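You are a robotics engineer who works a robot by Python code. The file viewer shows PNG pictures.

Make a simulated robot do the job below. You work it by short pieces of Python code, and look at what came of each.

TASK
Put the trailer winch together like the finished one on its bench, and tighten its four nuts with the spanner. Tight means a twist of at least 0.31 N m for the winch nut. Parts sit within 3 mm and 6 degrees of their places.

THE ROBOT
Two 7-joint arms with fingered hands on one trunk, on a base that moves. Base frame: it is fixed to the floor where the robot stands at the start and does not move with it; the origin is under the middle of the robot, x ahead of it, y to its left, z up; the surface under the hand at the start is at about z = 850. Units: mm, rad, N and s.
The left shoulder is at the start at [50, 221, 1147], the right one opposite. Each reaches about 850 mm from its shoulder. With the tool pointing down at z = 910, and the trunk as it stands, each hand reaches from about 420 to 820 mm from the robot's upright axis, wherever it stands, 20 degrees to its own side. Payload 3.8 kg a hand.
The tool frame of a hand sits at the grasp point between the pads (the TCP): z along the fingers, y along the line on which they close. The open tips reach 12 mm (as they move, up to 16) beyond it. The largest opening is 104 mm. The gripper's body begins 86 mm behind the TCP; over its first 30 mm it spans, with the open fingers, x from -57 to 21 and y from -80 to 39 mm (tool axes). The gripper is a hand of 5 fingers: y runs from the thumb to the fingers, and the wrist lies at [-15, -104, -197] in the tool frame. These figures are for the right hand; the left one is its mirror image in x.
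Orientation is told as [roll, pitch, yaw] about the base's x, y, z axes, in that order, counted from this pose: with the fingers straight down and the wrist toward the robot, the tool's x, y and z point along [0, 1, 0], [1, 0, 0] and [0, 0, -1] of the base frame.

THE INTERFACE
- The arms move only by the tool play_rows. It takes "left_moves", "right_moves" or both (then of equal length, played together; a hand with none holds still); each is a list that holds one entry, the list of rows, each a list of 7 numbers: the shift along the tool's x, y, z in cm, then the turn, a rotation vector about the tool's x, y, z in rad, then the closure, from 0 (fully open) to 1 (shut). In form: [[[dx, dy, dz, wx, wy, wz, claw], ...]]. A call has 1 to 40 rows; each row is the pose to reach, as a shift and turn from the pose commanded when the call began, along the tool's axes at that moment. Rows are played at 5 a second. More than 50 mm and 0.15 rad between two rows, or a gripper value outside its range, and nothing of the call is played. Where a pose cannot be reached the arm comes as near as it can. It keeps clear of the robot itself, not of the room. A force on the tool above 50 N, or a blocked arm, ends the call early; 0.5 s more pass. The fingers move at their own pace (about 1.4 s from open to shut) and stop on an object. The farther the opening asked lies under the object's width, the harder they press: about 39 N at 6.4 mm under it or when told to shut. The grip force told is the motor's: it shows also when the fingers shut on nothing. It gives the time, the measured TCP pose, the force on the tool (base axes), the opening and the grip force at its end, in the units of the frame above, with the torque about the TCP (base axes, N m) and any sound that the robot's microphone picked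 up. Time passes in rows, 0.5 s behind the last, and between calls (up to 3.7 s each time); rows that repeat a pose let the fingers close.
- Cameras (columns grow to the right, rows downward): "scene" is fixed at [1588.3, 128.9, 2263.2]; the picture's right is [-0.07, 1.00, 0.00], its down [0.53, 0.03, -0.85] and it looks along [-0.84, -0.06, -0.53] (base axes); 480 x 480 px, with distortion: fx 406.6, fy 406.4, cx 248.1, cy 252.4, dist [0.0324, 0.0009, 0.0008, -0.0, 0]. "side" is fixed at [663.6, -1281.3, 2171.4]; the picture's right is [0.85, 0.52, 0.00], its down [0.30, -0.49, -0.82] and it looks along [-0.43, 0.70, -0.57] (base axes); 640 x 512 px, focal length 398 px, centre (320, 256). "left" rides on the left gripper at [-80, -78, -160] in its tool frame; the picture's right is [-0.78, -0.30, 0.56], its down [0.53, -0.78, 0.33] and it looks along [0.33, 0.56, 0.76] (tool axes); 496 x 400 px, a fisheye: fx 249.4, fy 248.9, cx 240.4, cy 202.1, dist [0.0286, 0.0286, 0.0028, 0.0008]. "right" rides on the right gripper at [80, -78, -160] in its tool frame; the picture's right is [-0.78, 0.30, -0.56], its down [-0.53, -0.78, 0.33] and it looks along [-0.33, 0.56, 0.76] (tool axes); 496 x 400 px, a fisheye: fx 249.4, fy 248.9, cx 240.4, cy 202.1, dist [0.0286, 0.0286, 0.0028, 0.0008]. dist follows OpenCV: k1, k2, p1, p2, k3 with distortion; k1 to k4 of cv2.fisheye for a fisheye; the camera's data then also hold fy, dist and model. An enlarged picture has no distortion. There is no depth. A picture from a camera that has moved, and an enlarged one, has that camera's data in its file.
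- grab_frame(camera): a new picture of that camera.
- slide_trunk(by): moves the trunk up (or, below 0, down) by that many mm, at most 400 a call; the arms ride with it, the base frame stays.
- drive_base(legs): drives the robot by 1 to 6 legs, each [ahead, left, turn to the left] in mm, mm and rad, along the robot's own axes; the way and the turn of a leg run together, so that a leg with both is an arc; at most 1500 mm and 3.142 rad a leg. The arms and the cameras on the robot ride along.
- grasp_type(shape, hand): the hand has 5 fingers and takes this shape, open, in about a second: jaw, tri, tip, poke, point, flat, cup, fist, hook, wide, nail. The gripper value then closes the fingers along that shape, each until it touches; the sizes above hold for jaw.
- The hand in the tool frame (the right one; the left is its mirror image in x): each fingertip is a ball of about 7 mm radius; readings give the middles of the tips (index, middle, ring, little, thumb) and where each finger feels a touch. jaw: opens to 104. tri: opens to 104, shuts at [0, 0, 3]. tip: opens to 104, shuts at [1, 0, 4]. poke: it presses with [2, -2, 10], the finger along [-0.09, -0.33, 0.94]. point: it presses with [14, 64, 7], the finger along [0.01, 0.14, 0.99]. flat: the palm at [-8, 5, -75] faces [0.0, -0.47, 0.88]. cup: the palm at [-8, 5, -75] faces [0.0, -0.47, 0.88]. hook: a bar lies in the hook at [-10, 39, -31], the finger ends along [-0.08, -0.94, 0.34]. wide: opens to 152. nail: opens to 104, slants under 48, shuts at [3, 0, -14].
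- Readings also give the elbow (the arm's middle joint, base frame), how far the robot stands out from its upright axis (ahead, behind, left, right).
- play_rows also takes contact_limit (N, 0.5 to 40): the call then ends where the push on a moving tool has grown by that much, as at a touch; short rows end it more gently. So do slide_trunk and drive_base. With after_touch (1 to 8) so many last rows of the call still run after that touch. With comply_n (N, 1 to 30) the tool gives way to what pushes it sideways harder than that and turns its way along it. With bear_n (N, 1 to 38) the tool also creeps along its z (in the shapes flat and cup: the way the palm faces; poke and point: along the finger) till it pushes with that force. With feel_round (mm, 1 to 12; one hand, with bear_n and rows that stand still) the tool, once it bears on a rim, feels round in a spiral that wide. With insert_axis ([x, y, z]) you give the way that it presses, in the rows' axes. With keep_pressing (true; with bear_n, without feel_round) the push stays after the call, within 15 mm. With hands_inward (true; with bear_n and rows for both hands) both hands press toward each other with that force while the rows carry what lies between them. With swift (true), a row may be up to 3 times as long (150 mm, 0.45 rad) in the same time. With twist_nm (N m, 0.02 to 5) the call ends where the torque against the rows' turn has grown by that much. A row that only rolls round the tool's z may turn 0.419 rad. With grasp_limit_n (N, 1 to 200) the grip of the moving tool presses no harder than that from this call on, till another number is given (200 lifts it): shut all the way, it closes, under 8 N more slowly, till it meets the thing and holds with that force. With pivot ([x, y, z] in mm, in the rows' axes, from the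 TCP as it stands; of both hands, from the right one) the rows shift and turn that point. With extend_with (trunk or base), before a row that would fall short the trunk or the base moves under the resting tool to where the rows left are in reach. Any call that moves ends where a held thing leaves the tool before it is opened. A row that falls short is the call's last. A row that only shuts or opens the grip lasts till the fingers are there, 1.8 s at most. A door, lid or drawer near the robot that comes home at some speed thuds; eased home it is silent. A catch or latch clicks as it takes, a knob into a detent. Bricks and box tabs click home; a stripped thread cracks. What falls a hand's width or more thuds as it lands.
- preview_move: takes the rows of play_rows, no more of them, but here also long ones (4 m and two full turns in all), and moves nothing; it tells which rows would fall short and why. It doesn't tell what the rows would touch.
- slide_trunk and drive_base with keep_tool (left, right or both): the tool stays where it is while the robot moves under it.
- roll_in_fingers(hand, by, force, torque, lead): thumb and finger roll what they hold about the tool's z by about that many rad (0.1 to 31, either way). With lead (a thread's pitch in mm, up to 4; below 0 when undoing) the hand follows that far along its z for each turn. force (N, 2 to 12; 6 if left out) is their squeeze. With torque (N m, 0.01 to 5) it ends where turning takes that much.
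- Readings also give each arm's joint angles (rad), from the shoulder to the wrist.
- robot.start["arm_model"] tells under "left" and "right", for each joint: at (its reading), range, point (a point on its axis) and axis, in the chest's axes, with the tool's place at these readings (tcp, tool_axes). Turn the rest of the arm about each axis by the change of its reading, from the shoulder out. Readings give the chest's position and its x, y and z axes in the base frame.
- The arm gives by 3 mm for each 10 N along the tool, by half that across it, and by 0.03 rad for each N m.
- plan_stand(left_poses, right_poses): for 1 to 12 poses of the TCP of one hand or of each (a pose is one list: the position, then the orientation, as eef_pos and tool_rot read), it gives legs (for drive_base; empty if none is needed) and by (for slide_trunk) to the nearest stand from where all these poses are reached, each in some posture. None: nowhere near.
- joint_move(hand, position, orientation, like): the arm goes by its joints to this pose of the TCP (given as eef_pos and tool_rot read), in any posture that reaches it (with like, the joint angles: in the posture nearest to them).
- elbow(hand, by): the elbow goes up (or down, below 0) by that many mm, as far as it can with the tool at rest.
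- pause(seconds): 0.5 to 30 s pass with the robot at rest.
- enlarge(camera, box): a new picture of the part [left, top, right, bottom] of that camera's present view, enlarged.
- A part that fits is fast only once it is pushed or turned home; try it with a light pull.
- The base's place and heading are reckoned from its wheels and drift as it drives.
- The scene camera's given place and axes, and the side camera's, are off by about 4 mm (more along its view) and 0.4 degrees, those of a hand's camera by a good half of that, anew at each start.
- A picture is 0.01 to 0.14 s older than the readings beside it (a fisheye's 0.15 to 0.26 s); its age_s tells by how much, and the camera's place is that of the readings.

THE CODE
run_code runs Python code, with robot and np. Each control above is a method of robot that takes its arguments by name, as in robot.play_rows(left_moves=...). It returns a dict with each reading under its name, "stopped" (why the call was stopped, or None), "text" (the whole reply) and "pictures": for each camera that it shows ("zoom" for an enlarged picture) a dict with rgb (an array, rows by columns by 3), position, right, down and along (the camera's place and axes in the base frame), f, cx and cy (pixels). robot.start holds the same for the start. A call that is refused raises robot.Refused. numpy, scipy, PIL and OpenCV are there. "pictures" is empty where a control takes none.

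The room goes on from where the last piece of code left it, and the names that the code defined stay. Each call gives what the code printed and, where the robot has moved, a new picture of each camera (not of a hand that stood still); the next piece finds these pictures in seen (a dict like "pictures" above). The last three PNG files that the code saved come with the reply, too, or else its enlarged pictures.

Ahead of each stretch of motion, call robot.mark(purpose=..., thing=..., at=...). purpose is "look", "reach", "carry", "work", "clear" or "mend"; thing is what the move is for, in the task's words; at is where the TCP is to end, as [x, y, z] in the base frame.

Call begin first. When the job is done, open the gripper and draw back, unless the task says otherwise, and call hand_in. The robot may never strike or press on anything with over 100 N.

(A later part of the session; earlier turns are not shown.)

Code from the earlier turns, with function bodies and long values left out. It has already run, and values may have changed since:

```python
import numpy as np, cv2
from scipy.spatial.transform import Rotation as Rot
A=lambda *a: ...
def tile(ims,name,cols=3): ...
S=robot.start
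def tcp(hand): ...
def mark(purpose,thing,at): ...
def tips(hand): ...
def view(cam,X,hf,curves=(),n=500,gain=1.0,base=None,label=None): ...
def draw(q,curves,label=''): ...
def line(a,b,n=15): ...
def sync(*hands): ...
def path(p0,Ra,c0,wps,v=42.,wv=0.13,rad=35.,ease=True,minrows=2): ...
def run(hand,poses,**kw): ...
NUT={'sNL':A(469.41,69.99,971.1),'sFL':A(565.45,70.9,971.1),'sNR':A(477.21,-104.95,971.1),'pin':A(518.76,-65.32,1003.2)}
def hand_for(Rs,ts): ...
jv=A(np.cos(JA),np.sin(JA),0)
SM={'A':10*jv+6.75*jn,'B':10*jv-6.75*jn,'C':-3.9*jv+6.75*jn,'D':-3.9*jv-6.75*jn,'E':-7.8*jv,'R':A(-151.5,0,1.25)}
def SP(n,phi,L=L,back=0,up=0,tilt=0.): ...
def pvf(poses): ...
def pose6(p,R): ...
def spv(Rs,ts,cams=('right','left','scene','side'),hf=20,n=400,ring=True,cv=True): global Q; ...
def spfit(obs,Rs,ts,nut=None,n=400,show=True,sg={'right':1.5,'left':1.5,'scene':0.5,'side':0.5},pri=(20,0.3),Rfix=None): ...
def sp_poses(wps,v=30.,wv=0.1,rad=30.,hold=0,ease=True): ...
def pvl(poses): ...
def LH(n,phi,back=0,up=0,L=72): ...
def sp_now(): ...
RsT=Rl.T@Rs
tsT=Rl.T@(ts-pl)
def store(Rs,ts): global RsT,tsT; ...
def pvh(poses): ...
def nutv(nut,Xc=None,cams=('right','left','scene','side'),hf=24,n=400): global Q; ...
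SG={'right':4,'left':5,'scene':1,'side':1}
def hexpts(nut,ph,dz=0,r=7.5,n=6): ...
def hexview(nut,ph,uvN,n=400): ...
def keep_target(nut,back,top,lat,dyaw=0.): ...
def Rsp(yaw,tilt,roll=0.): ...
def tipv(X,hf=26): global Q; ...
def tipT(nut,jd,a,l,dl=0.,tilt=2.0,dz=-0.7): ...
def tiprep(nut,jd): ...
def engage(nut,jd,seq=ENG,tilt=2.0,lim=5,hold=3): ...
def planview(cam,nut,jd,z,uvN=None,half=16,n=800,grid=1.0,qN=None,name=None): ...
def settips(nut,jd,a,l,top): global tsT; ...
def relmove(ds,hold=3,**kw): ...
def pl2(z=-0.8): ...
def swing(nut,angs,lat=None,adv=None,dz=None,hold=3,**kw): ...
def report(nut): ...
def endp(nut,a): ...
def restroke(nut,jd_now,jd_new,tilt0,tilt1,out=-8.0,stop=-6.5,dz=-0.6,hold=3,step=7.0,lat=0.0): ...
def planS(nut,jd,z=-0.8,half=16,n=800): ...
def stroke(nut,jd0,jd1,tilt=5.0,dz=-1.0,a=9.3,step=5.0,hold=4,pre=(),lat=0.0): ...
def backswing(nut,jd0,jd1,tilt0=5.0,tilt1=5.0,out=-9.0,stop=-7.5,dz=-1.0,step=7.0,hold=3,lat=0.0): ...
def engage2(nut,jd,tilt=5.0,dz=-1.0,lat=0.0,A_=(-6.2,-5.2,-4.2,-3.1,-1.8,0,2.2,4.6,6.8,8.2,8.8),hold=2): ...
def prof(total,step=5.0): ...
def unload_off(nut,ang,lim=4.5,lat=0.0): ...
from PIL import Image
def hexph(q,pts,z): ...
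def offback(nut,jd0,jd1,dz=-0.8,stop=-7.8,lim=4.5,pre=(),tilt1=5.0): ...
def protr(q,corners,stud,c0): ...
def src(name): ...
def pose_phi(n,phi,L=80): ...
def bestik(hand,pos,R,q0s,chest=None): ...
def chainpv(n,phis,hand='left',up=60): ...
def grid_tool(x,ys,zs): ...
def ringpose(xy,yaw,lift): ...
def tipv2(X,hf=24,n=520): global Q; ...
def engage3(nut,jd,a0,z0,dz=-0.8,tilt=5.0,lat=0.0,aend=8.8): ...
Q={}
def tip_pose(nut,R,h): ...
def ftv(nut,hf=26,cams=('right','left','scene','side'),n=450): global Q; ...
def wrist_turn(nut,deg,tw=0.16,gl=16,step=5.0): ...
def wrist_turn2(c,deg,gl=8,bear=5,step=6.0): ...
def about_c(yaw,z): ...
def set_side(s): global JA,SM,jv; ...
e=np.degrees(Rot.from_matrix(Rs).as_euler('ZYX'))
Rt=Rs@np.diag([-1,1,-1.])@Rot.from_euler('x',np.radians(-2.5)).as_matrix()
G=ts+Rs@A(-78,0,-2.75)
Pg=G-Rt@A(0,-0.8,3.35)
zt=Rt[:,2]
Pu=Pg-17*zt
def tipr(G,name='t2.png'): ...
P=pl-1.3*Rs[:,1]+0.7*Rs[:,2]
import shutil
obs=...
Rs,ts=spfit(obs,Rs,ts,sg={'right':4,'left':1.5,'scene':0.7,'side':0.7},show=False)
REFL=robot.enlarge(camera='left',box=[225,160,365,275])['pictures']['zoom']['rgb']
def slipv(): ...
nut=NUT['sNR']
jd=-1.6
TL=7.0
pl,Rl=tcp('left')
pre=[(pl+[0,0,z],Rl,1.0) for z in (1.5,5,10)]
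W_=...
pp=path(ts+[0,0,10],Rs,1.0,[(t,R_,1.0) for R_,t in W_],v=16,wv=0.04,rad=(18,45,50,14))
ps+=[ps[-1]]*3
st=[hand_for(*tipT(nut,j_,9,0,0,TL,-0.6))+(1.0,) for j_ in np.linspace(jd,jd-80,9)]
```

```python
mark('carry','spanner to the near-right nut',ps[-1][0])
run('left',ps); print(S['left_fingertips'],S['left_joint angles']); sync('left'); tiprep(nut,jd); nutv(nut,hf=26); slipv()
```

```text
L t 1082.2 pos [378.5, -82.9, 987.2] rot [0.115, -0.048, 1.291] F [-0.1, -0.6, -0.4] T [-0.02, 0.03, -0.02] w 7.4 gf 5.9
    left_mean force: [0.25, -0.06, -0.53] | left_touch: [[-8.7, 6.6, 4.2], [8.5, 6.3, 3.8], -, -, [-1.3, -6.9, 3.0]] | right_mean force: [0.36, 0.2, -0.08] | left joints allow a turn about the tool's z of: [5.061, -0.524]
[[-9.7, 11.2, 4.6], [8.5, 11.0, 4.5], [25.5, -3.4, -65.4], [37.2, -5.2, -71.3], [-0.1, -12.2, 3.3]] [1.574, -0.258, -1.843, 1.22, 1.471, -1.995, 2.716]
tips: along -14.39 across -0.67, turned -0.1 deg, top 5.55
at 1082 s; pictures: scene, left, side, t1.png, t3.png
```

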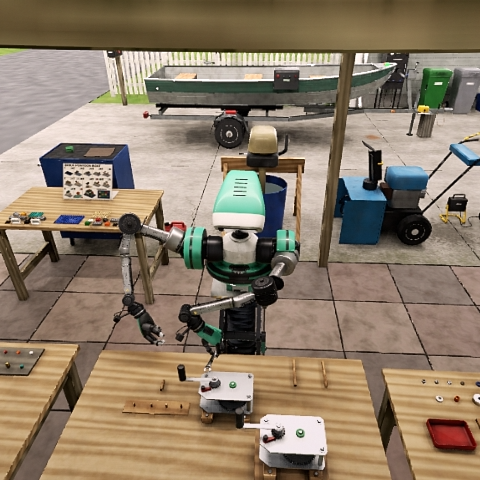

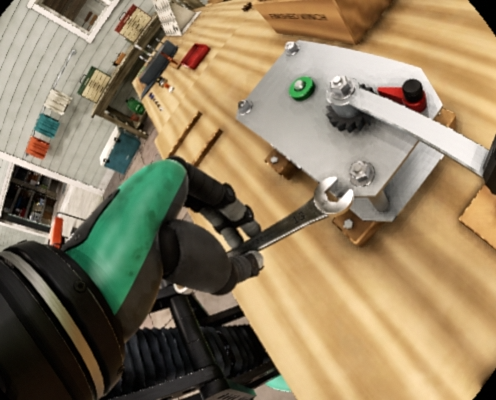

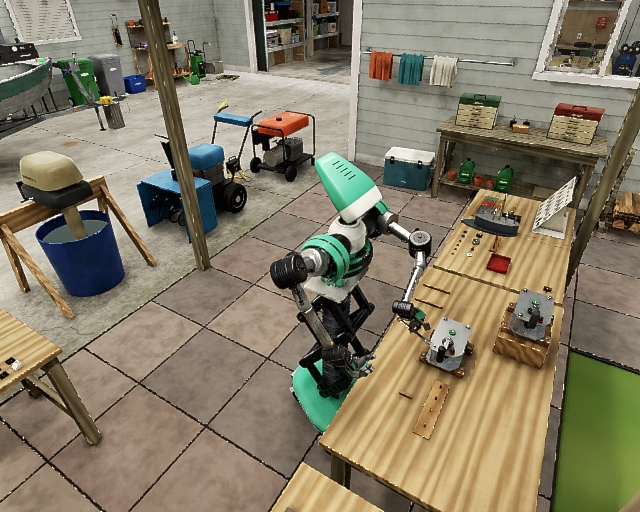

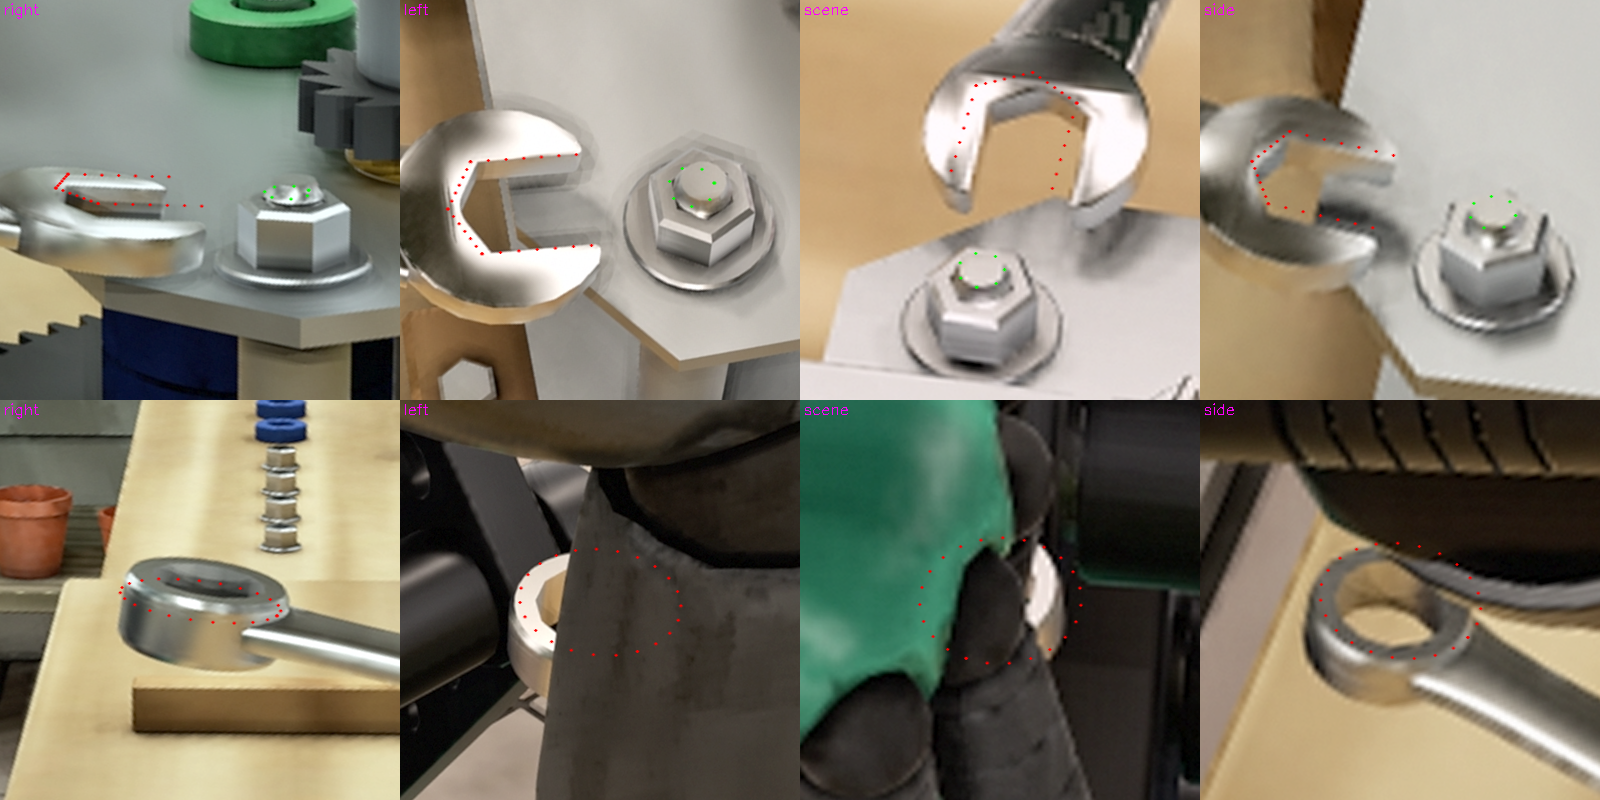

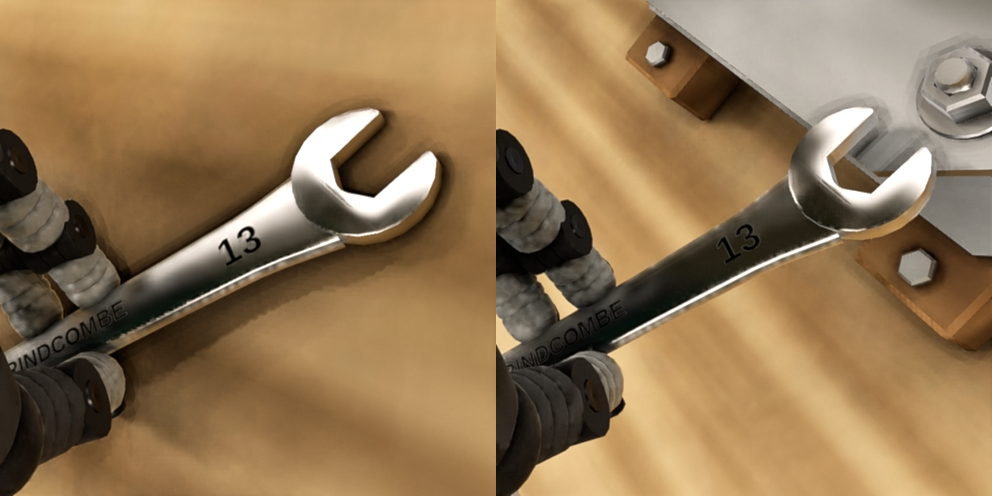

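```python
obs={'left':{'A':(579,154),'B':(599,245),'C':(478,163),'D':(491,252),'E':(460,206),'N':(701,181)},
'scene':{'B':(968,198),'D':(988,109),'E':(1042,88),'C':(1089,118),'A':(1074,209),'N':(982,270)},
'side':{'A':(1393,167),'C':(1286,143),'E':(1256,177),'D':(1268,217),'B':(1375,243),'N':(1493,211),'R':(1391,603)},
'right':{'A':(165,187),'B':(204,224),'C':(68,181),'N':(294,181),'R':(205,583)}}
Rs_,ts_=spfit(obs,*sp_now(),nut=nut,sg=SG); store(Rs_,ts_); tiprep(nut,jd)
ph=hexph(Q['left'] if 'left' in Q else Q['head','left'],[(249,176),(291,148),(346,169),(354,219),(312,243),(258,222)],nut[2]-0.7)
```

```text
jaw at [ 452.67 -103.41  972.81] jaw dir,tilt(down+),roll [0.06 8.33 3.67] shank [-15.1    9.     1.38] sd deg [0.94 0.4  0.39]
 res [1.8 1.2 1.7 2.1 3.7 0.5 1.5 0.4 2.2 1.2 3.5 0.6 0.6 1.7 2.  1.3 0.3 1.3 0.5 3.  1.7 3.3 1.  1.5] view shifts [ 1.3 -0.6  0.3  0.1  0.1  0.1  0.9 -1.6]
 along -24.54 across 1.57 top above nut top 1.71
in hand: jaw [-78.31  -0.56   4.83] ZYX [ 0.5   2.58 -1.57] pinch in spanner [-73.37   0.77  -2.41]
tips: along -14.68 across 1.14, turned 1.7 deg, top 1.71
centre [ 478.82 -104.8 ] r 7.40 phase 25.3 res 0.43
at 1082 s; pictures: t2.png
```

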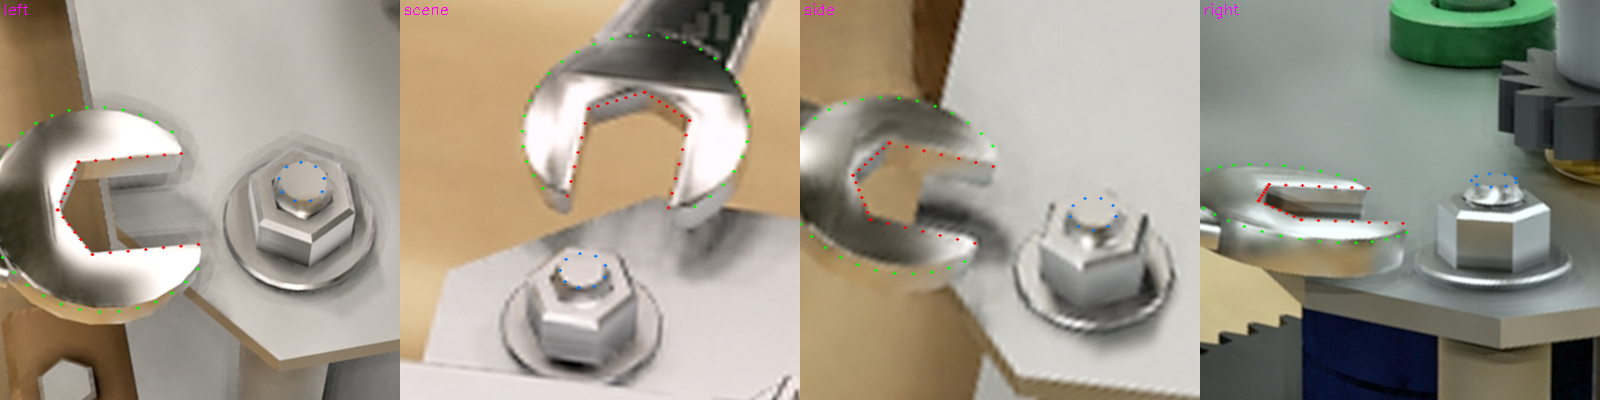

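```python
ims=[]
for c in ('left','right','scene'):
    im,q=view(c,nut-[0,0,2],12,[],n=600,gain=1.15); ims.append(im); Q['f',c]=q
tile(ims,'t1.png',3)
```

```text
at 1082 s; pictures: t1.png
```

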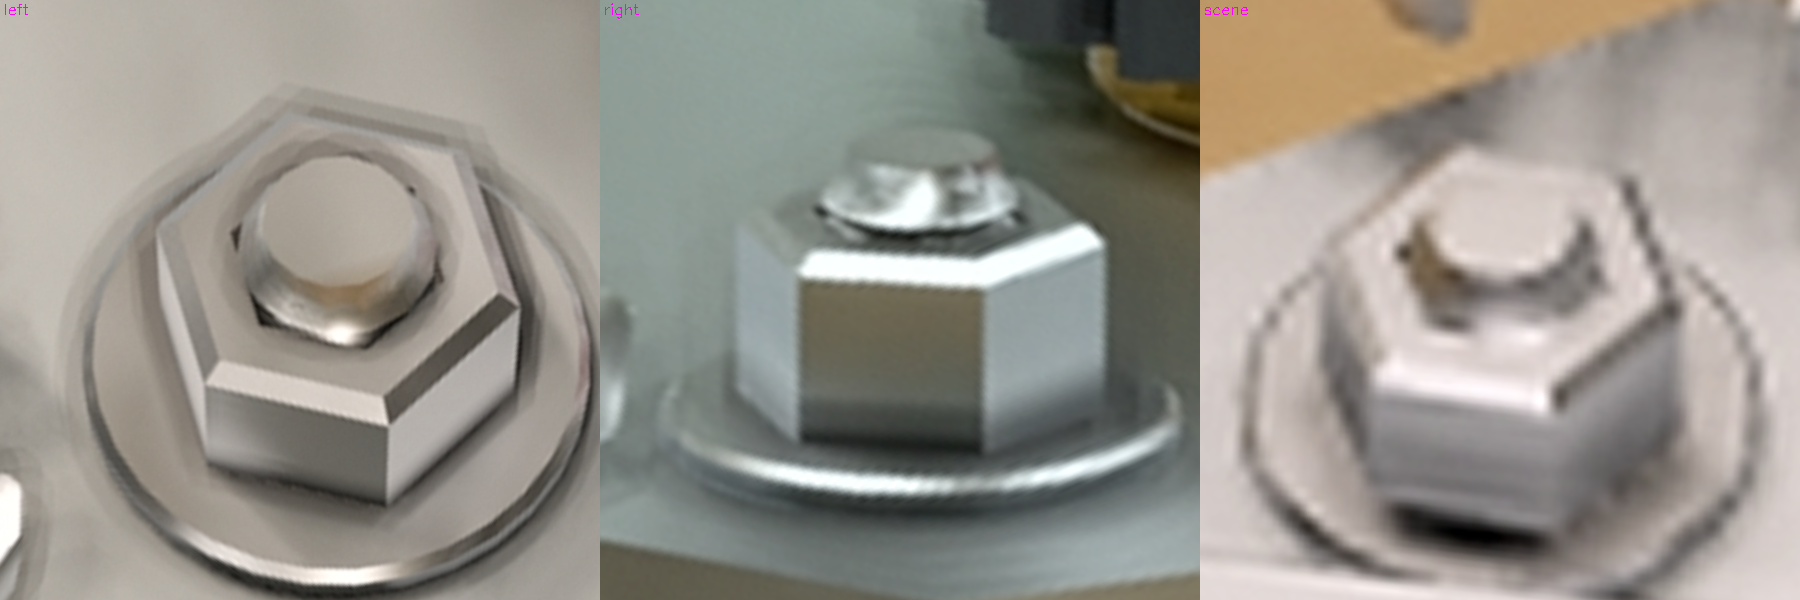

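```python
p1=hexph(Q['f','left'],[(157,232),(204,386),(388,424),(519,305),(470,155),(290,117)],nut[2]-0.7)
protr(Q['f','right'],[(137,226),(199,277),(385,287),(506,241)],(324,150),nut)
p3=hexph(Q['f','scene'],[(125,255),(175,390),(352,413),(478,310),(432,178),(262,152)],nut[2]-0.7)
jd=-1.8; TL=7.0
def engage4(nut,jd,tilt,dz=-0.5,aend=9.0,lat=0.0):
    Rs,ts=sp_now(); j=np.radians(jd); u=A(np.cos(j),np.sin(j),0); a0=(ts+Rs@(10*jv)-nut)@u
    T1=tipT(nut,jd,-7.5,lat,0,tilt,dz); n=max(3,int(np.ceil(np.linalg.norm(T1[1]-ts)/2.2)))
    rv=Rot.from_matrix(T1[0]@Rs.T).as_rotvec(); ps=[]
    for f in (np.arange(n)+1)/n:
        ps.append(hand_for(Rot.from_rotvec(rv*min(1,1.3*f)).as_matrix()@Rs,ts+(T1[1]-ts)*f)+(1.0,))
    ps+=[hand_for(*tipT(nut,jd,a,lat,0,tilt,dz))+(1.0,) for a in (-6.2,-5.2,-4.2,-3.1,-1.8,0,2.2,4.6,6.8,aend-0.6,aend)]
    return ps+[ps[-1]]*2
ps=engage4(nut,jd,TL)
mark('work','spanner onto the near-right nut',ps[-1][0])
run('left',ps,contact_limit=3.0); report(nut); tiprep(nut,jd); nutv(nut,hf=22); slipv()
```

```text
centre [ 478.87 -104.73] r 7.41 phase 27.9 res 0.16
centre [ 478.11 -105.02  971.78] phase 27.8 stud above chamfer foot 3.50 res 2.8
centre [ 477.4  -104.75] r 7.33 phase 28.6 res 0.42
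L t 1084.6 pos [388.3, -81.8, 980.7] rot [0.075, 0.008, 1.273] F [-2.5, 1.0, 0.1] T [-0.02, -0.02, 0.0] w 6.3 gf 5.4
STOPPED: stopped in row 9 (left hand): the force on the tool changed by as much as was asked; the commanded pose now lies on the row's line, as far along as the tool got
    left_touch: [[-9.4, 4.8, 4.5], [9.4, 5.7, 4.0], -, -, [0.1, -7.3, 3.7]] | left joints allow a turn about the tool's z of: [5.411, -0.349] | stopped in row 9 (left hand): the force on the tool changed by as much as was asked; the commanded pose now lies on the row's line, as far along as the tool got
jaw dir -1.5 | force along -2.53 across 0.93 z 0.10 (single) | torque about nut -0.027 (force part -0.027) | centre along -13.9 across 0.4 top -0.3 [[-9.3, 10.4, 3.7], [8.5, 11.0, 4.5], [-0.2, -13.0, 4.3]]
tips: along -4.01 across 0.43, turned 0.3 deg, top -0.32
at 1085 s; pictures: scene, left, side, t1.png, t3.png
```

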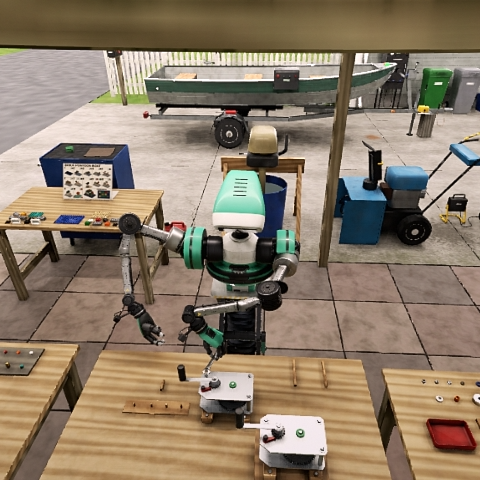

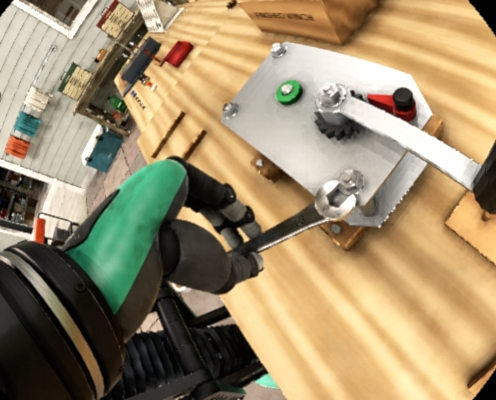

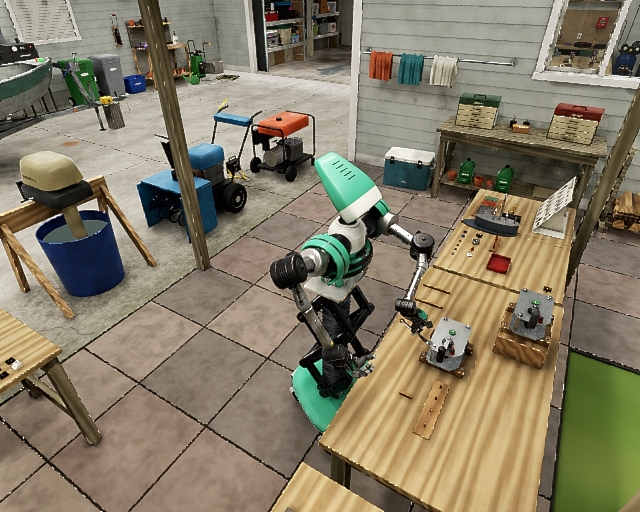

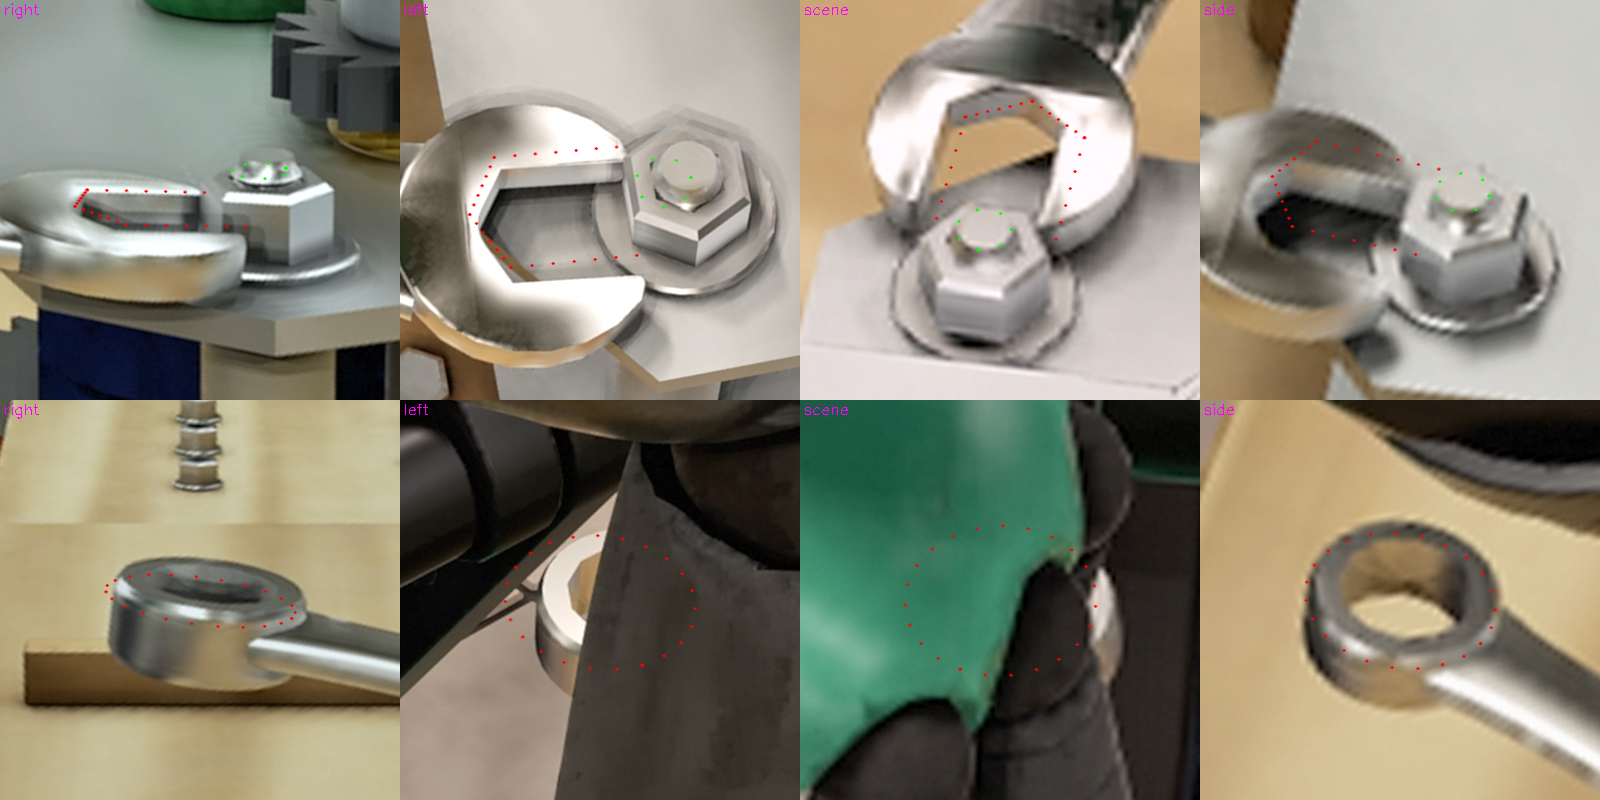

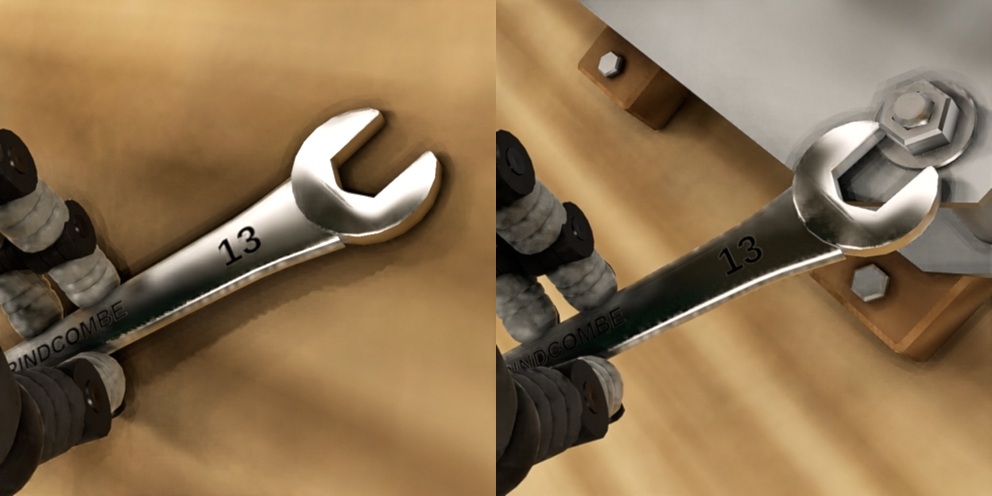

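```python
obs={'left':{'A':(628,162),'B':(644,278),'C':(500,170),'D':(513,282),'E':(478,225),'N':(690,166)},
'scene':{'D':(951,105),'E':(1018,88),'C':(1066,124),'A':(1040,224),'N':(986,229)},
'side':{'C':(1294,163),'E':(1253,194),'D':(1266,245),'B':(1386,274),'N':(1462,192),'R':(1403,589)},
'right':{'A':(199,194),'B':(243,240),'C':(85,193),'N':(268,162),'R':(208,585)}}
Rs_,ts_=spfit(obs,*sp_now(),nut=nut,sg=SG); old=(RsT.copy(),tsT.copy()); store(Rs_,ts_); tiprep(nut,jd)
```

```text
jaw at [ 460.91 -106.85  969.91] jaw dir,tilt(down+),roll [-3.73  6.45  3.57] shank [-18.82   7.16   1.78] sd deg [0.96 0.34 0.36]
 res [0.6 3.3 4.  2.7 1.8 1.1 0.5 0.2 1.  2.6 0.6 2.9 2.4 1.  1.7 0.6 1.1 5.3 1.6 0.3 0.4 1.4] view shifts [ 2.8 -1.6  0.4  0.1  0.1 -0.1  0.9 -1. ]
 along -16.14 across -2.96 top above nut top -1.19
in hand: jaw [-76.9   -3.86   5.83] ZYX [-1.68  2.93  2.27] pinch in spanner [-72.2    0.37  -1.88]
tips: along -6.30 across -2.75, turned -1.9 deg, top -1.19
at 1085 s; pictures: t2.png
```

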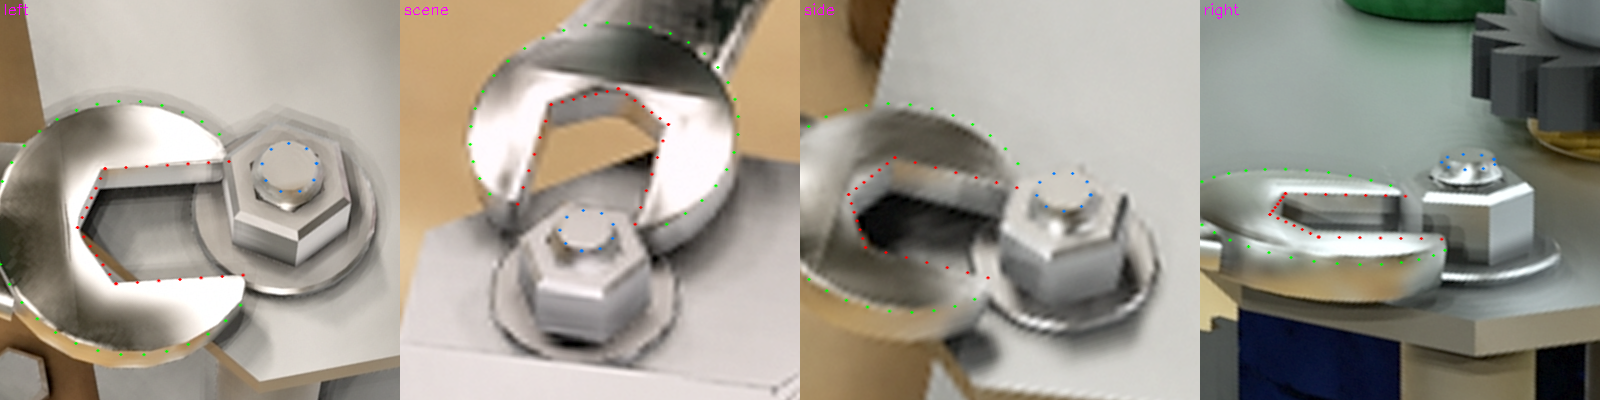

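```python
p,R=tcp('left'); mark('mend','spanner onto the near-right nut',p+[-4,1.5,1.5])
relmove([(-2,0,0.4),(-3.6,0.5,1.2),(-4,1.5,1.5)],hold=3)
nutv(nut,hf=22); slipv()
```

```text
L t 1086.1 pos [385.0, -80.5, 982.6] rot [0.076, 0.006, 1.272] F [-0.7, 0.6, -0.8] T [0.03, 0.0, -0.01] w 6.4 gf 5.8
    left_mean force: [-0.08, 0.19, -0.43] | left_touch: [[-9.5, 5.2, 3.7], [8.7, 6.4, 3.5], -, -, [-1.3, -8.2, 4.0]] | right_mean force: [0.01, 0.09, -0.23] | left joints allow a turn about the tool's z of: [5.411, -0.349]
mean force along -0.09 across 0.19 z -0.43 [[-9.3, 10.4, 3.7], [8.5, 11.0, 4.5], [25.5, -3.4, -65.4], [37.2, -5.2, -71.3], [-1.1, -13.8, 4.0]]
tips: along -9.97 across -1.71, turned -2.0 deg, top -0.71
at 1086 s; pictures: scene, left, side, t1.png, t3.png
```

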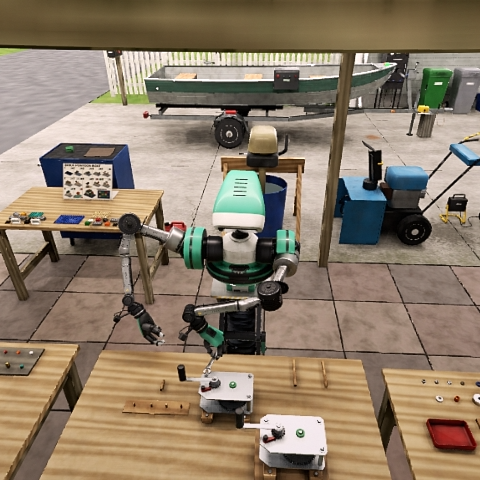

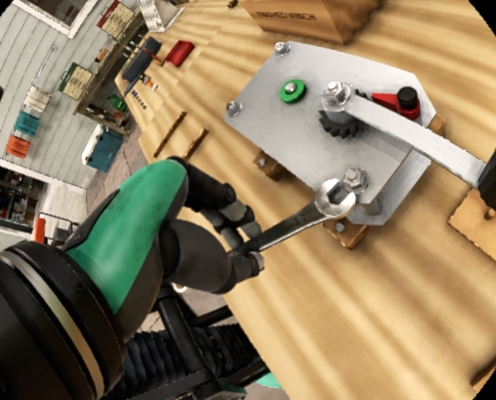

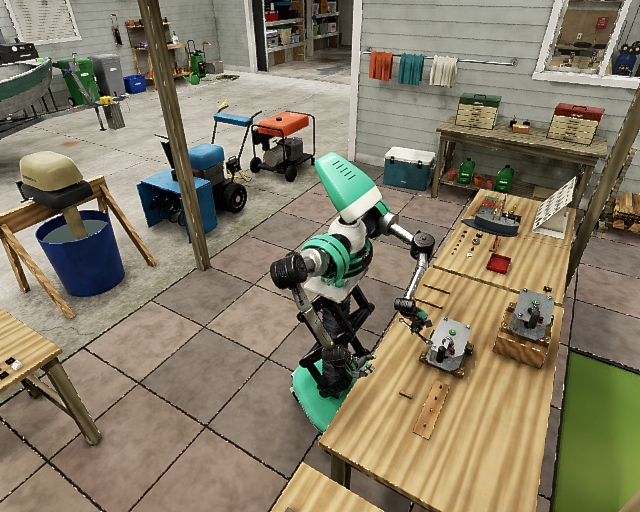

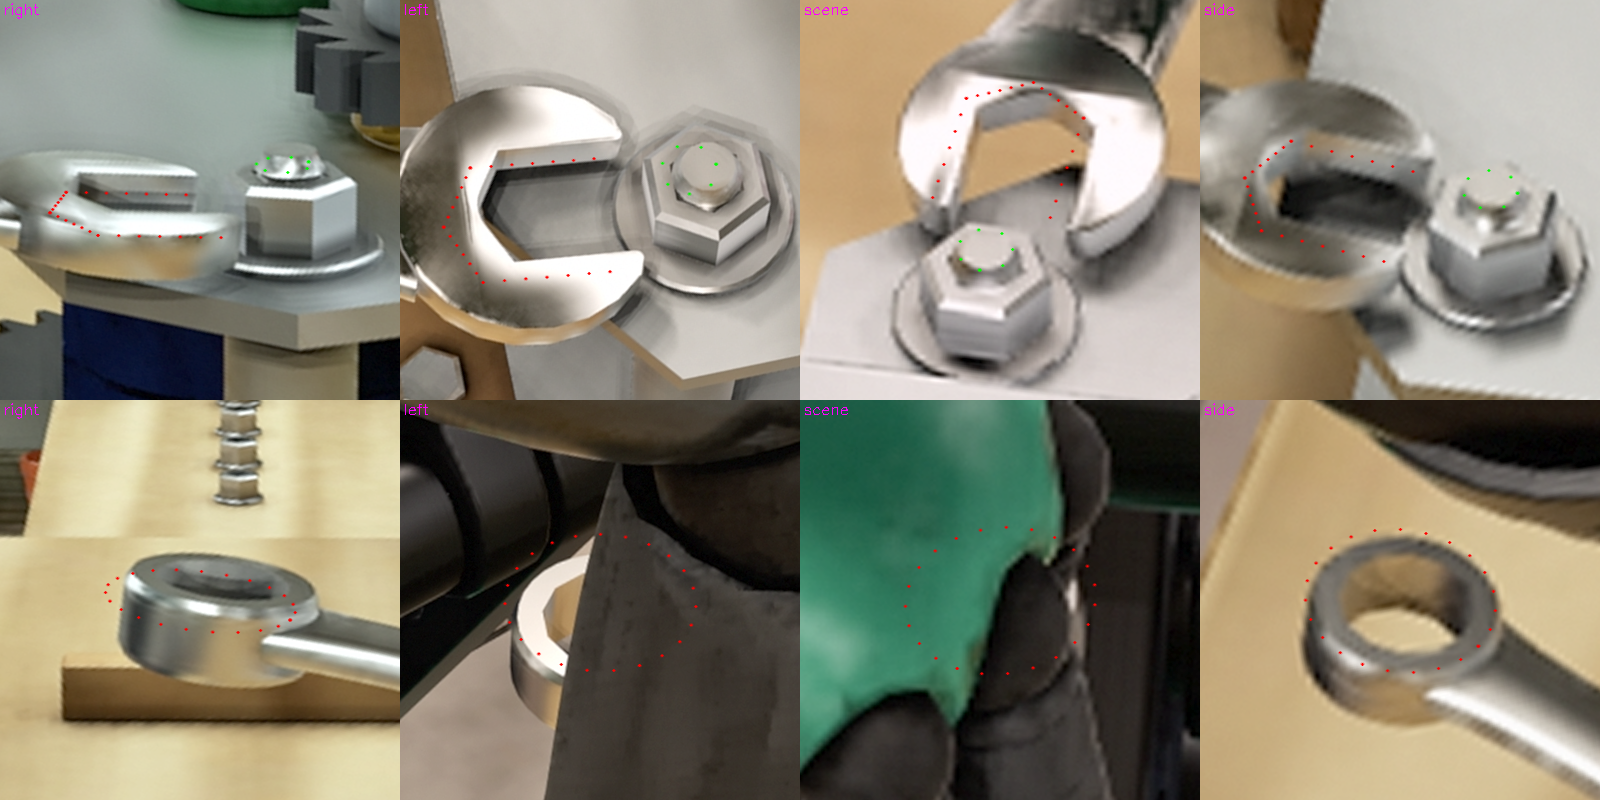

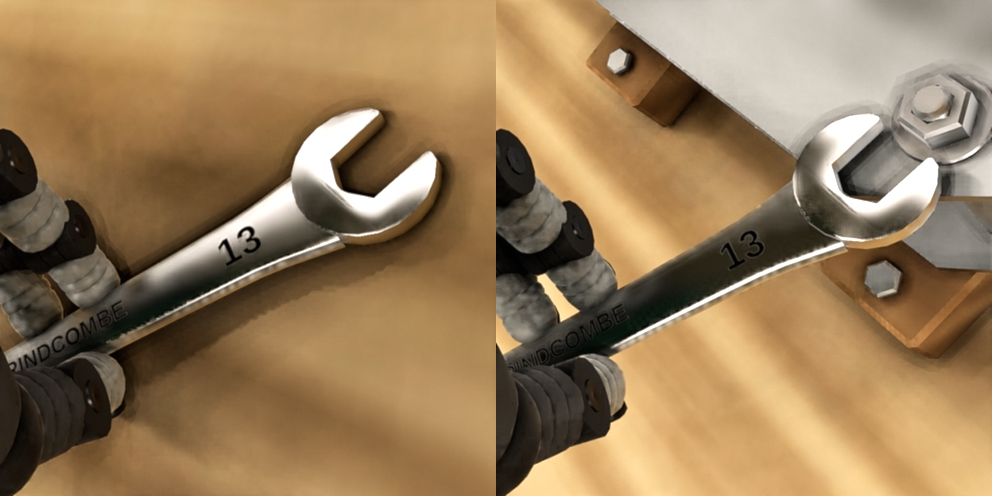

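```python
obs={'left':{'A':(619,139),'B':(643,252),'C':(498,151),'D':(513,260),'E':(477,205),'N':(707,164)},
'scene':{'B':(949,215),'D':(976,107),'E':(1040,89),'C':(1096,124),'A':(1067,231),'N':(986,249)},
'side':{'A':(1430,165),'C':(1311,139),'E':(1268,172),'D':(1282,222),'B':(1401,248),'N':(1492,188),'R':(1404,605)},
'right':{'A':(196,176),'B':(233,220),'C':(80,174),'N':(291,154),'R':(222,584)}}
Rs_,ts_=spfit(obs,*sp_now(),nut=nut,sg=SG); store(Rs_,ts_); tiprep(nut,jd)
p,R=tcp('left'); ims=[]
for c in ('right','left','side'):
    im,q=view(c,p+R@A(0,0,3),24,[],n=560,gain=1.4); ims.append(im)
tile(ims,'t3.png',3)
```

```text
jaw at [ 458.78 -104.15  970.57] jaw dir,tilt(down+),roll [-2.59  7.04  2.79] shank [-17.7    7.52   0.87] sd deg [1.03 0.38 0.38]
 res [1.3 3.  1.8 1.6 3.4 0.5 3.2 0.7 2.2 1.5 1.5 0.3 0.8 2.5 2.3 0.4 2.3 1.7 0.3 2.1 2.1 0.8 1.6 3. ] view shifts [ 2.  -0.4  0.2 -0.1  0.4  0.2  0.7 -1.2]
 along -18.45 across -0.04 top above nut top -0.53
in hand: jaw [-77.87  -1.95   5.56] ZYX [-0.52  3.28  1.23] pinch in spanner [-72.65  -0.47  -2.44]
tips: along -8.52 across 0.08, turned -0.8 deg, top -0.53
at 1086 s; pictures: t2.png, t3.png
```

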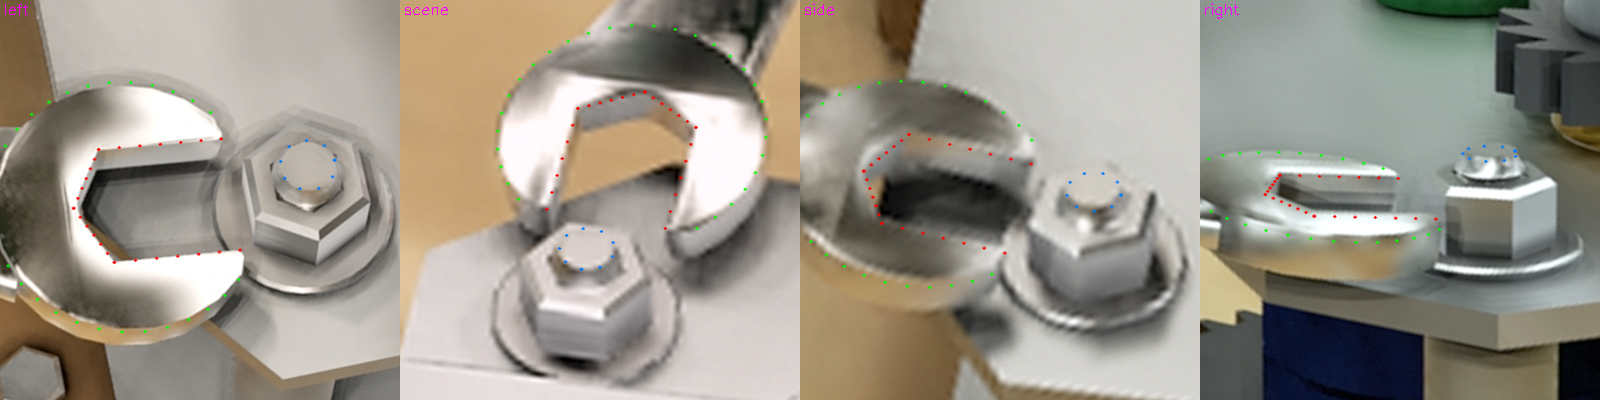

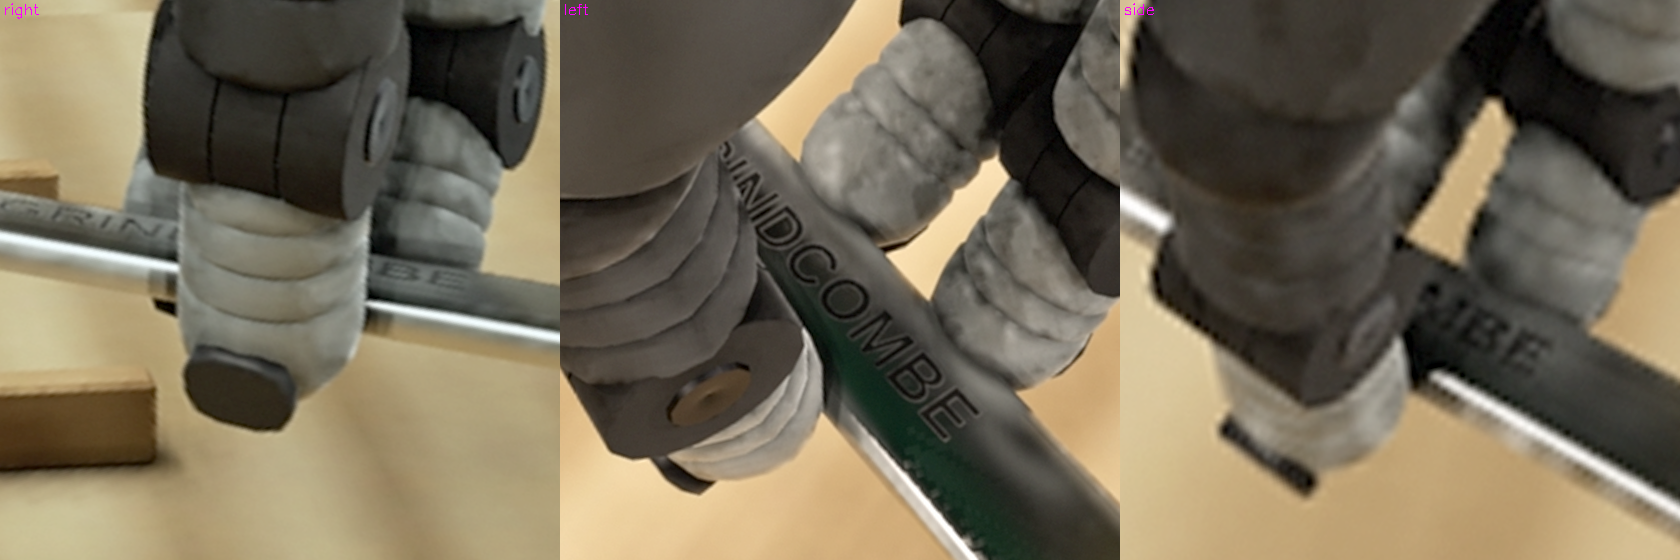

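```python
p,R=tcp('left'); j=np.radians(jd); u=A(np.cos(j),np.sin(j),0)
mark('work','spanner onto the near-right nut',p+17.3*u)
relmove([(0.8,0,0.6),(2,0,0.8),(3.1,0,0.8),(4.2,0,0.8),(5.3,0,0.8),(6.6,0,0.8),(8.4,0,0.8),(10.6,0,0.7),(13,0,0.5),(15.2,0,0.3),(16.6,0,0.2),(17.2,0,0.2)],hold=2,contact_limit=3.0)
report(nut); nutv(nut,hf=22)
```

```text
L t 1089.1 pos [403.4, -80.3, 982.0] rot [0.075, 0.007, 1.273] F [0.4, 1.1, -0.7] T [-0.01, 0.01, 0.0] w 8.5 gf 6.0
    left_mean force: [-0.06, 0.09, -1.14] | left_touch: [[-8.1, 7.0, 3.9], [8.9, 5.7, 3.5], -, -, [-0.7, -6.3, 3.2]] | right_mean force: [-0.07, -0.05, -0.24] | left joints allow a turn about the tool's z of: [5.236, -0.524]
mean force along -0.06 across 0.09 z -1.14 [[-8.6, 10.8, 3.6], [8.9, 11.4, 4.2], [25.5, -3.4, -65.4], [37.2, -5.2, -71.3], [0.0, -13.4, 3.2]]
tips: along 8.92 across 0.59, turned -0.7 deg, top 0.06
jaw dir -2.5 | force along -0.06 across 0.09 z -1.14 (mean) | torque about nut -0.005 (force part -0.005) | centre along -1.2 across 1.0 top 0.3 [[-8.6, 10.8, 3.6], [8.9, 11.4, 4.2], [0.0, -13.4, 3.2]]
at 1089 s; pictures: scene, left, side, t1.png
```

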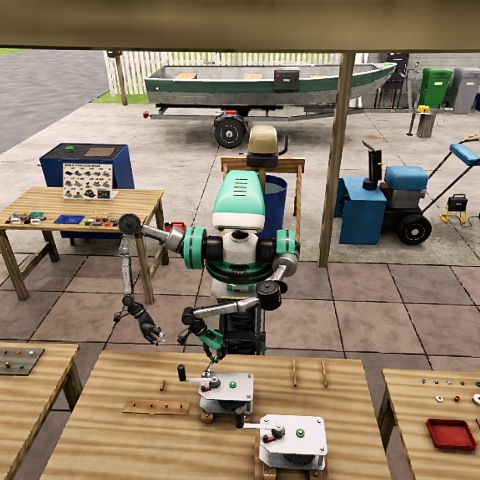

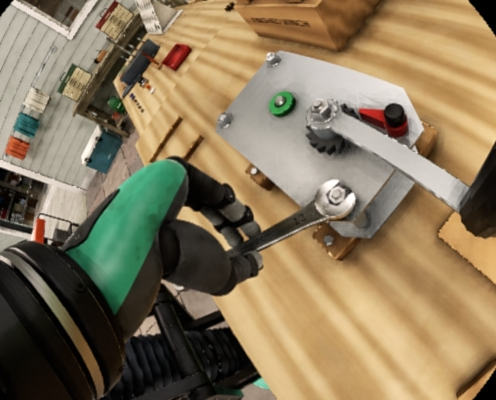

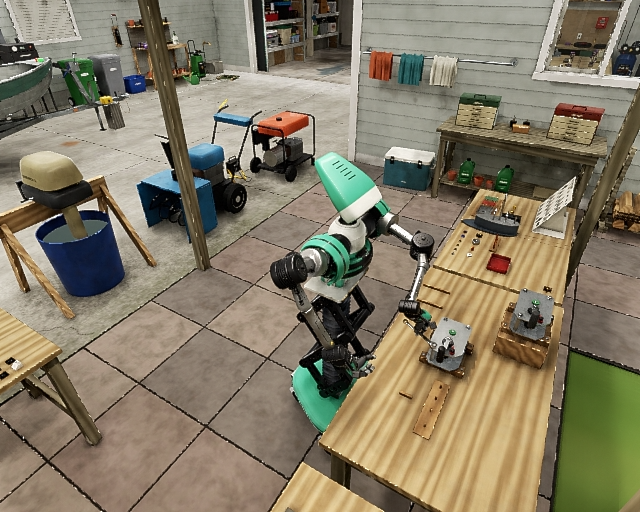

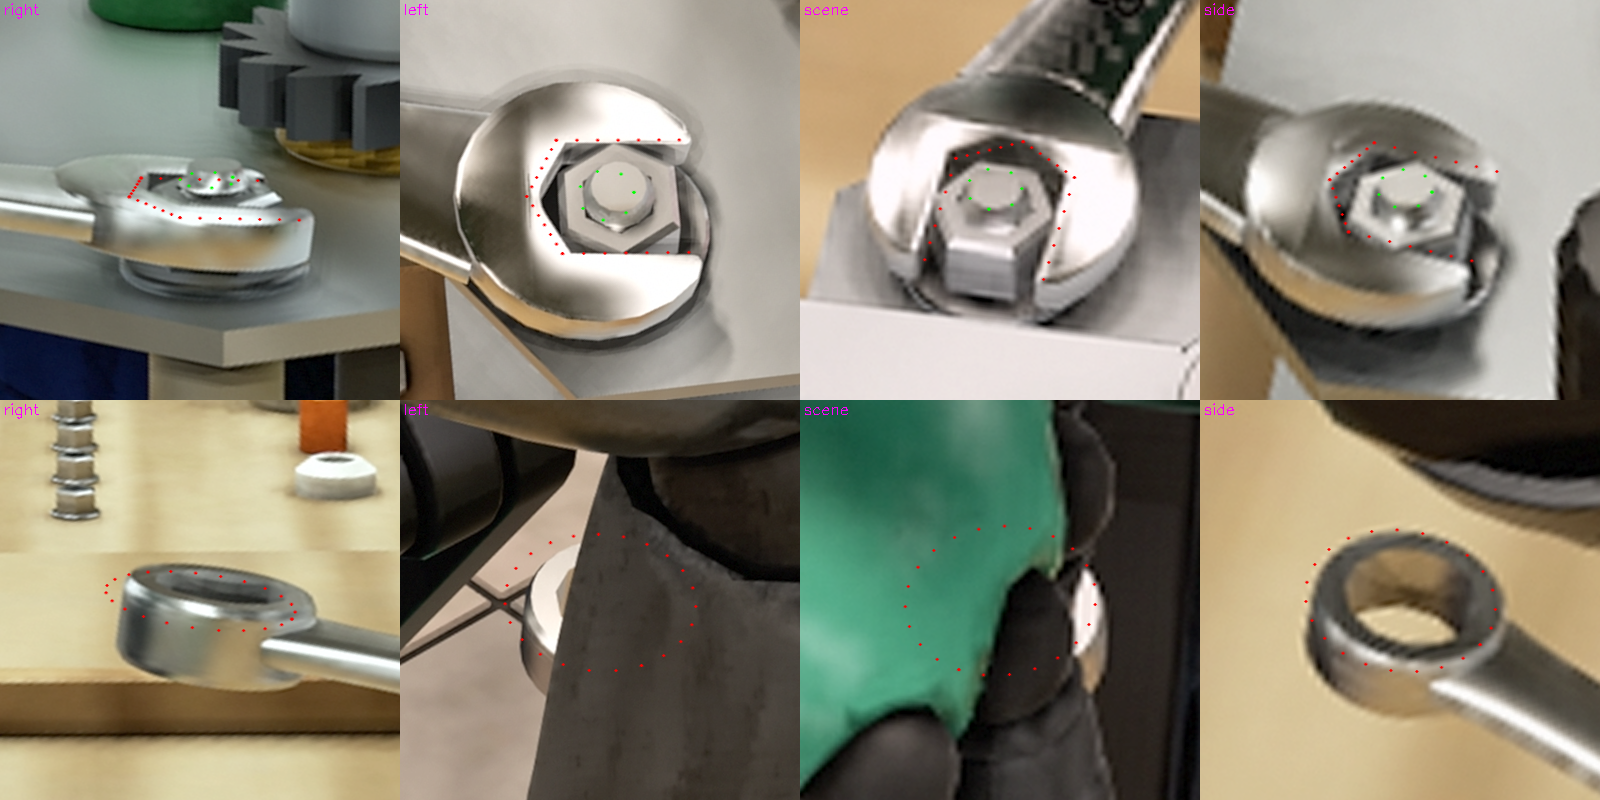

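```python
mark('work','near-right nut (tighten with the spanner)',endp(nut,-76))
jn_=swing(nut,prof(-76),adv=[0.0,0.2],dz=[-0.2,-0.5],contact_limit=7,hold=5,grasp_limit_n=8); nutv(nut,hf=22); slipv()
p,R=tcp('left'); ims=[]
for c in ('right','left','scene'):
    im,q=view(c,A(505,-45,980),45,[],n=520,gain=1.3); ims.append(im)
tile(ims,'t2.png',3)
```

```text
L t 1094.7 pos [483.1, -25.5, 983.9] rot [0.067, 0.006, -0.061] F [-3.6, 2.4, -0.6] T [-0.02, 0.02, -0.01] w 5.6 gf 8.2
    left_mean force: [-3.82, 3.17, 0.07] | left_touch: [[-9.5, 4.8, 4.1], [7.6, 4.4, 3.1], -, -, [-0.9, -9.1, 4.6]] | right_mean force: [-0.21, -0.06, 0.04] | left joints allow a turn about the tool's z of: [2.618, -1.92]
jaw dir -78.9 | force along -3.85 across -3.14 z 0.07 (mean) | torque about nut 0.315 (force part 0.325) | centre along -2.5 across 0.4 top 1.5 [[-8.7, 9.8, 3.1], [7.7, 11.2, 4.3], [-1.1, -13.1, 4.4]]
at 1095 s; pictures: scene, left, side, t1.png, t3.png, t2.png
```

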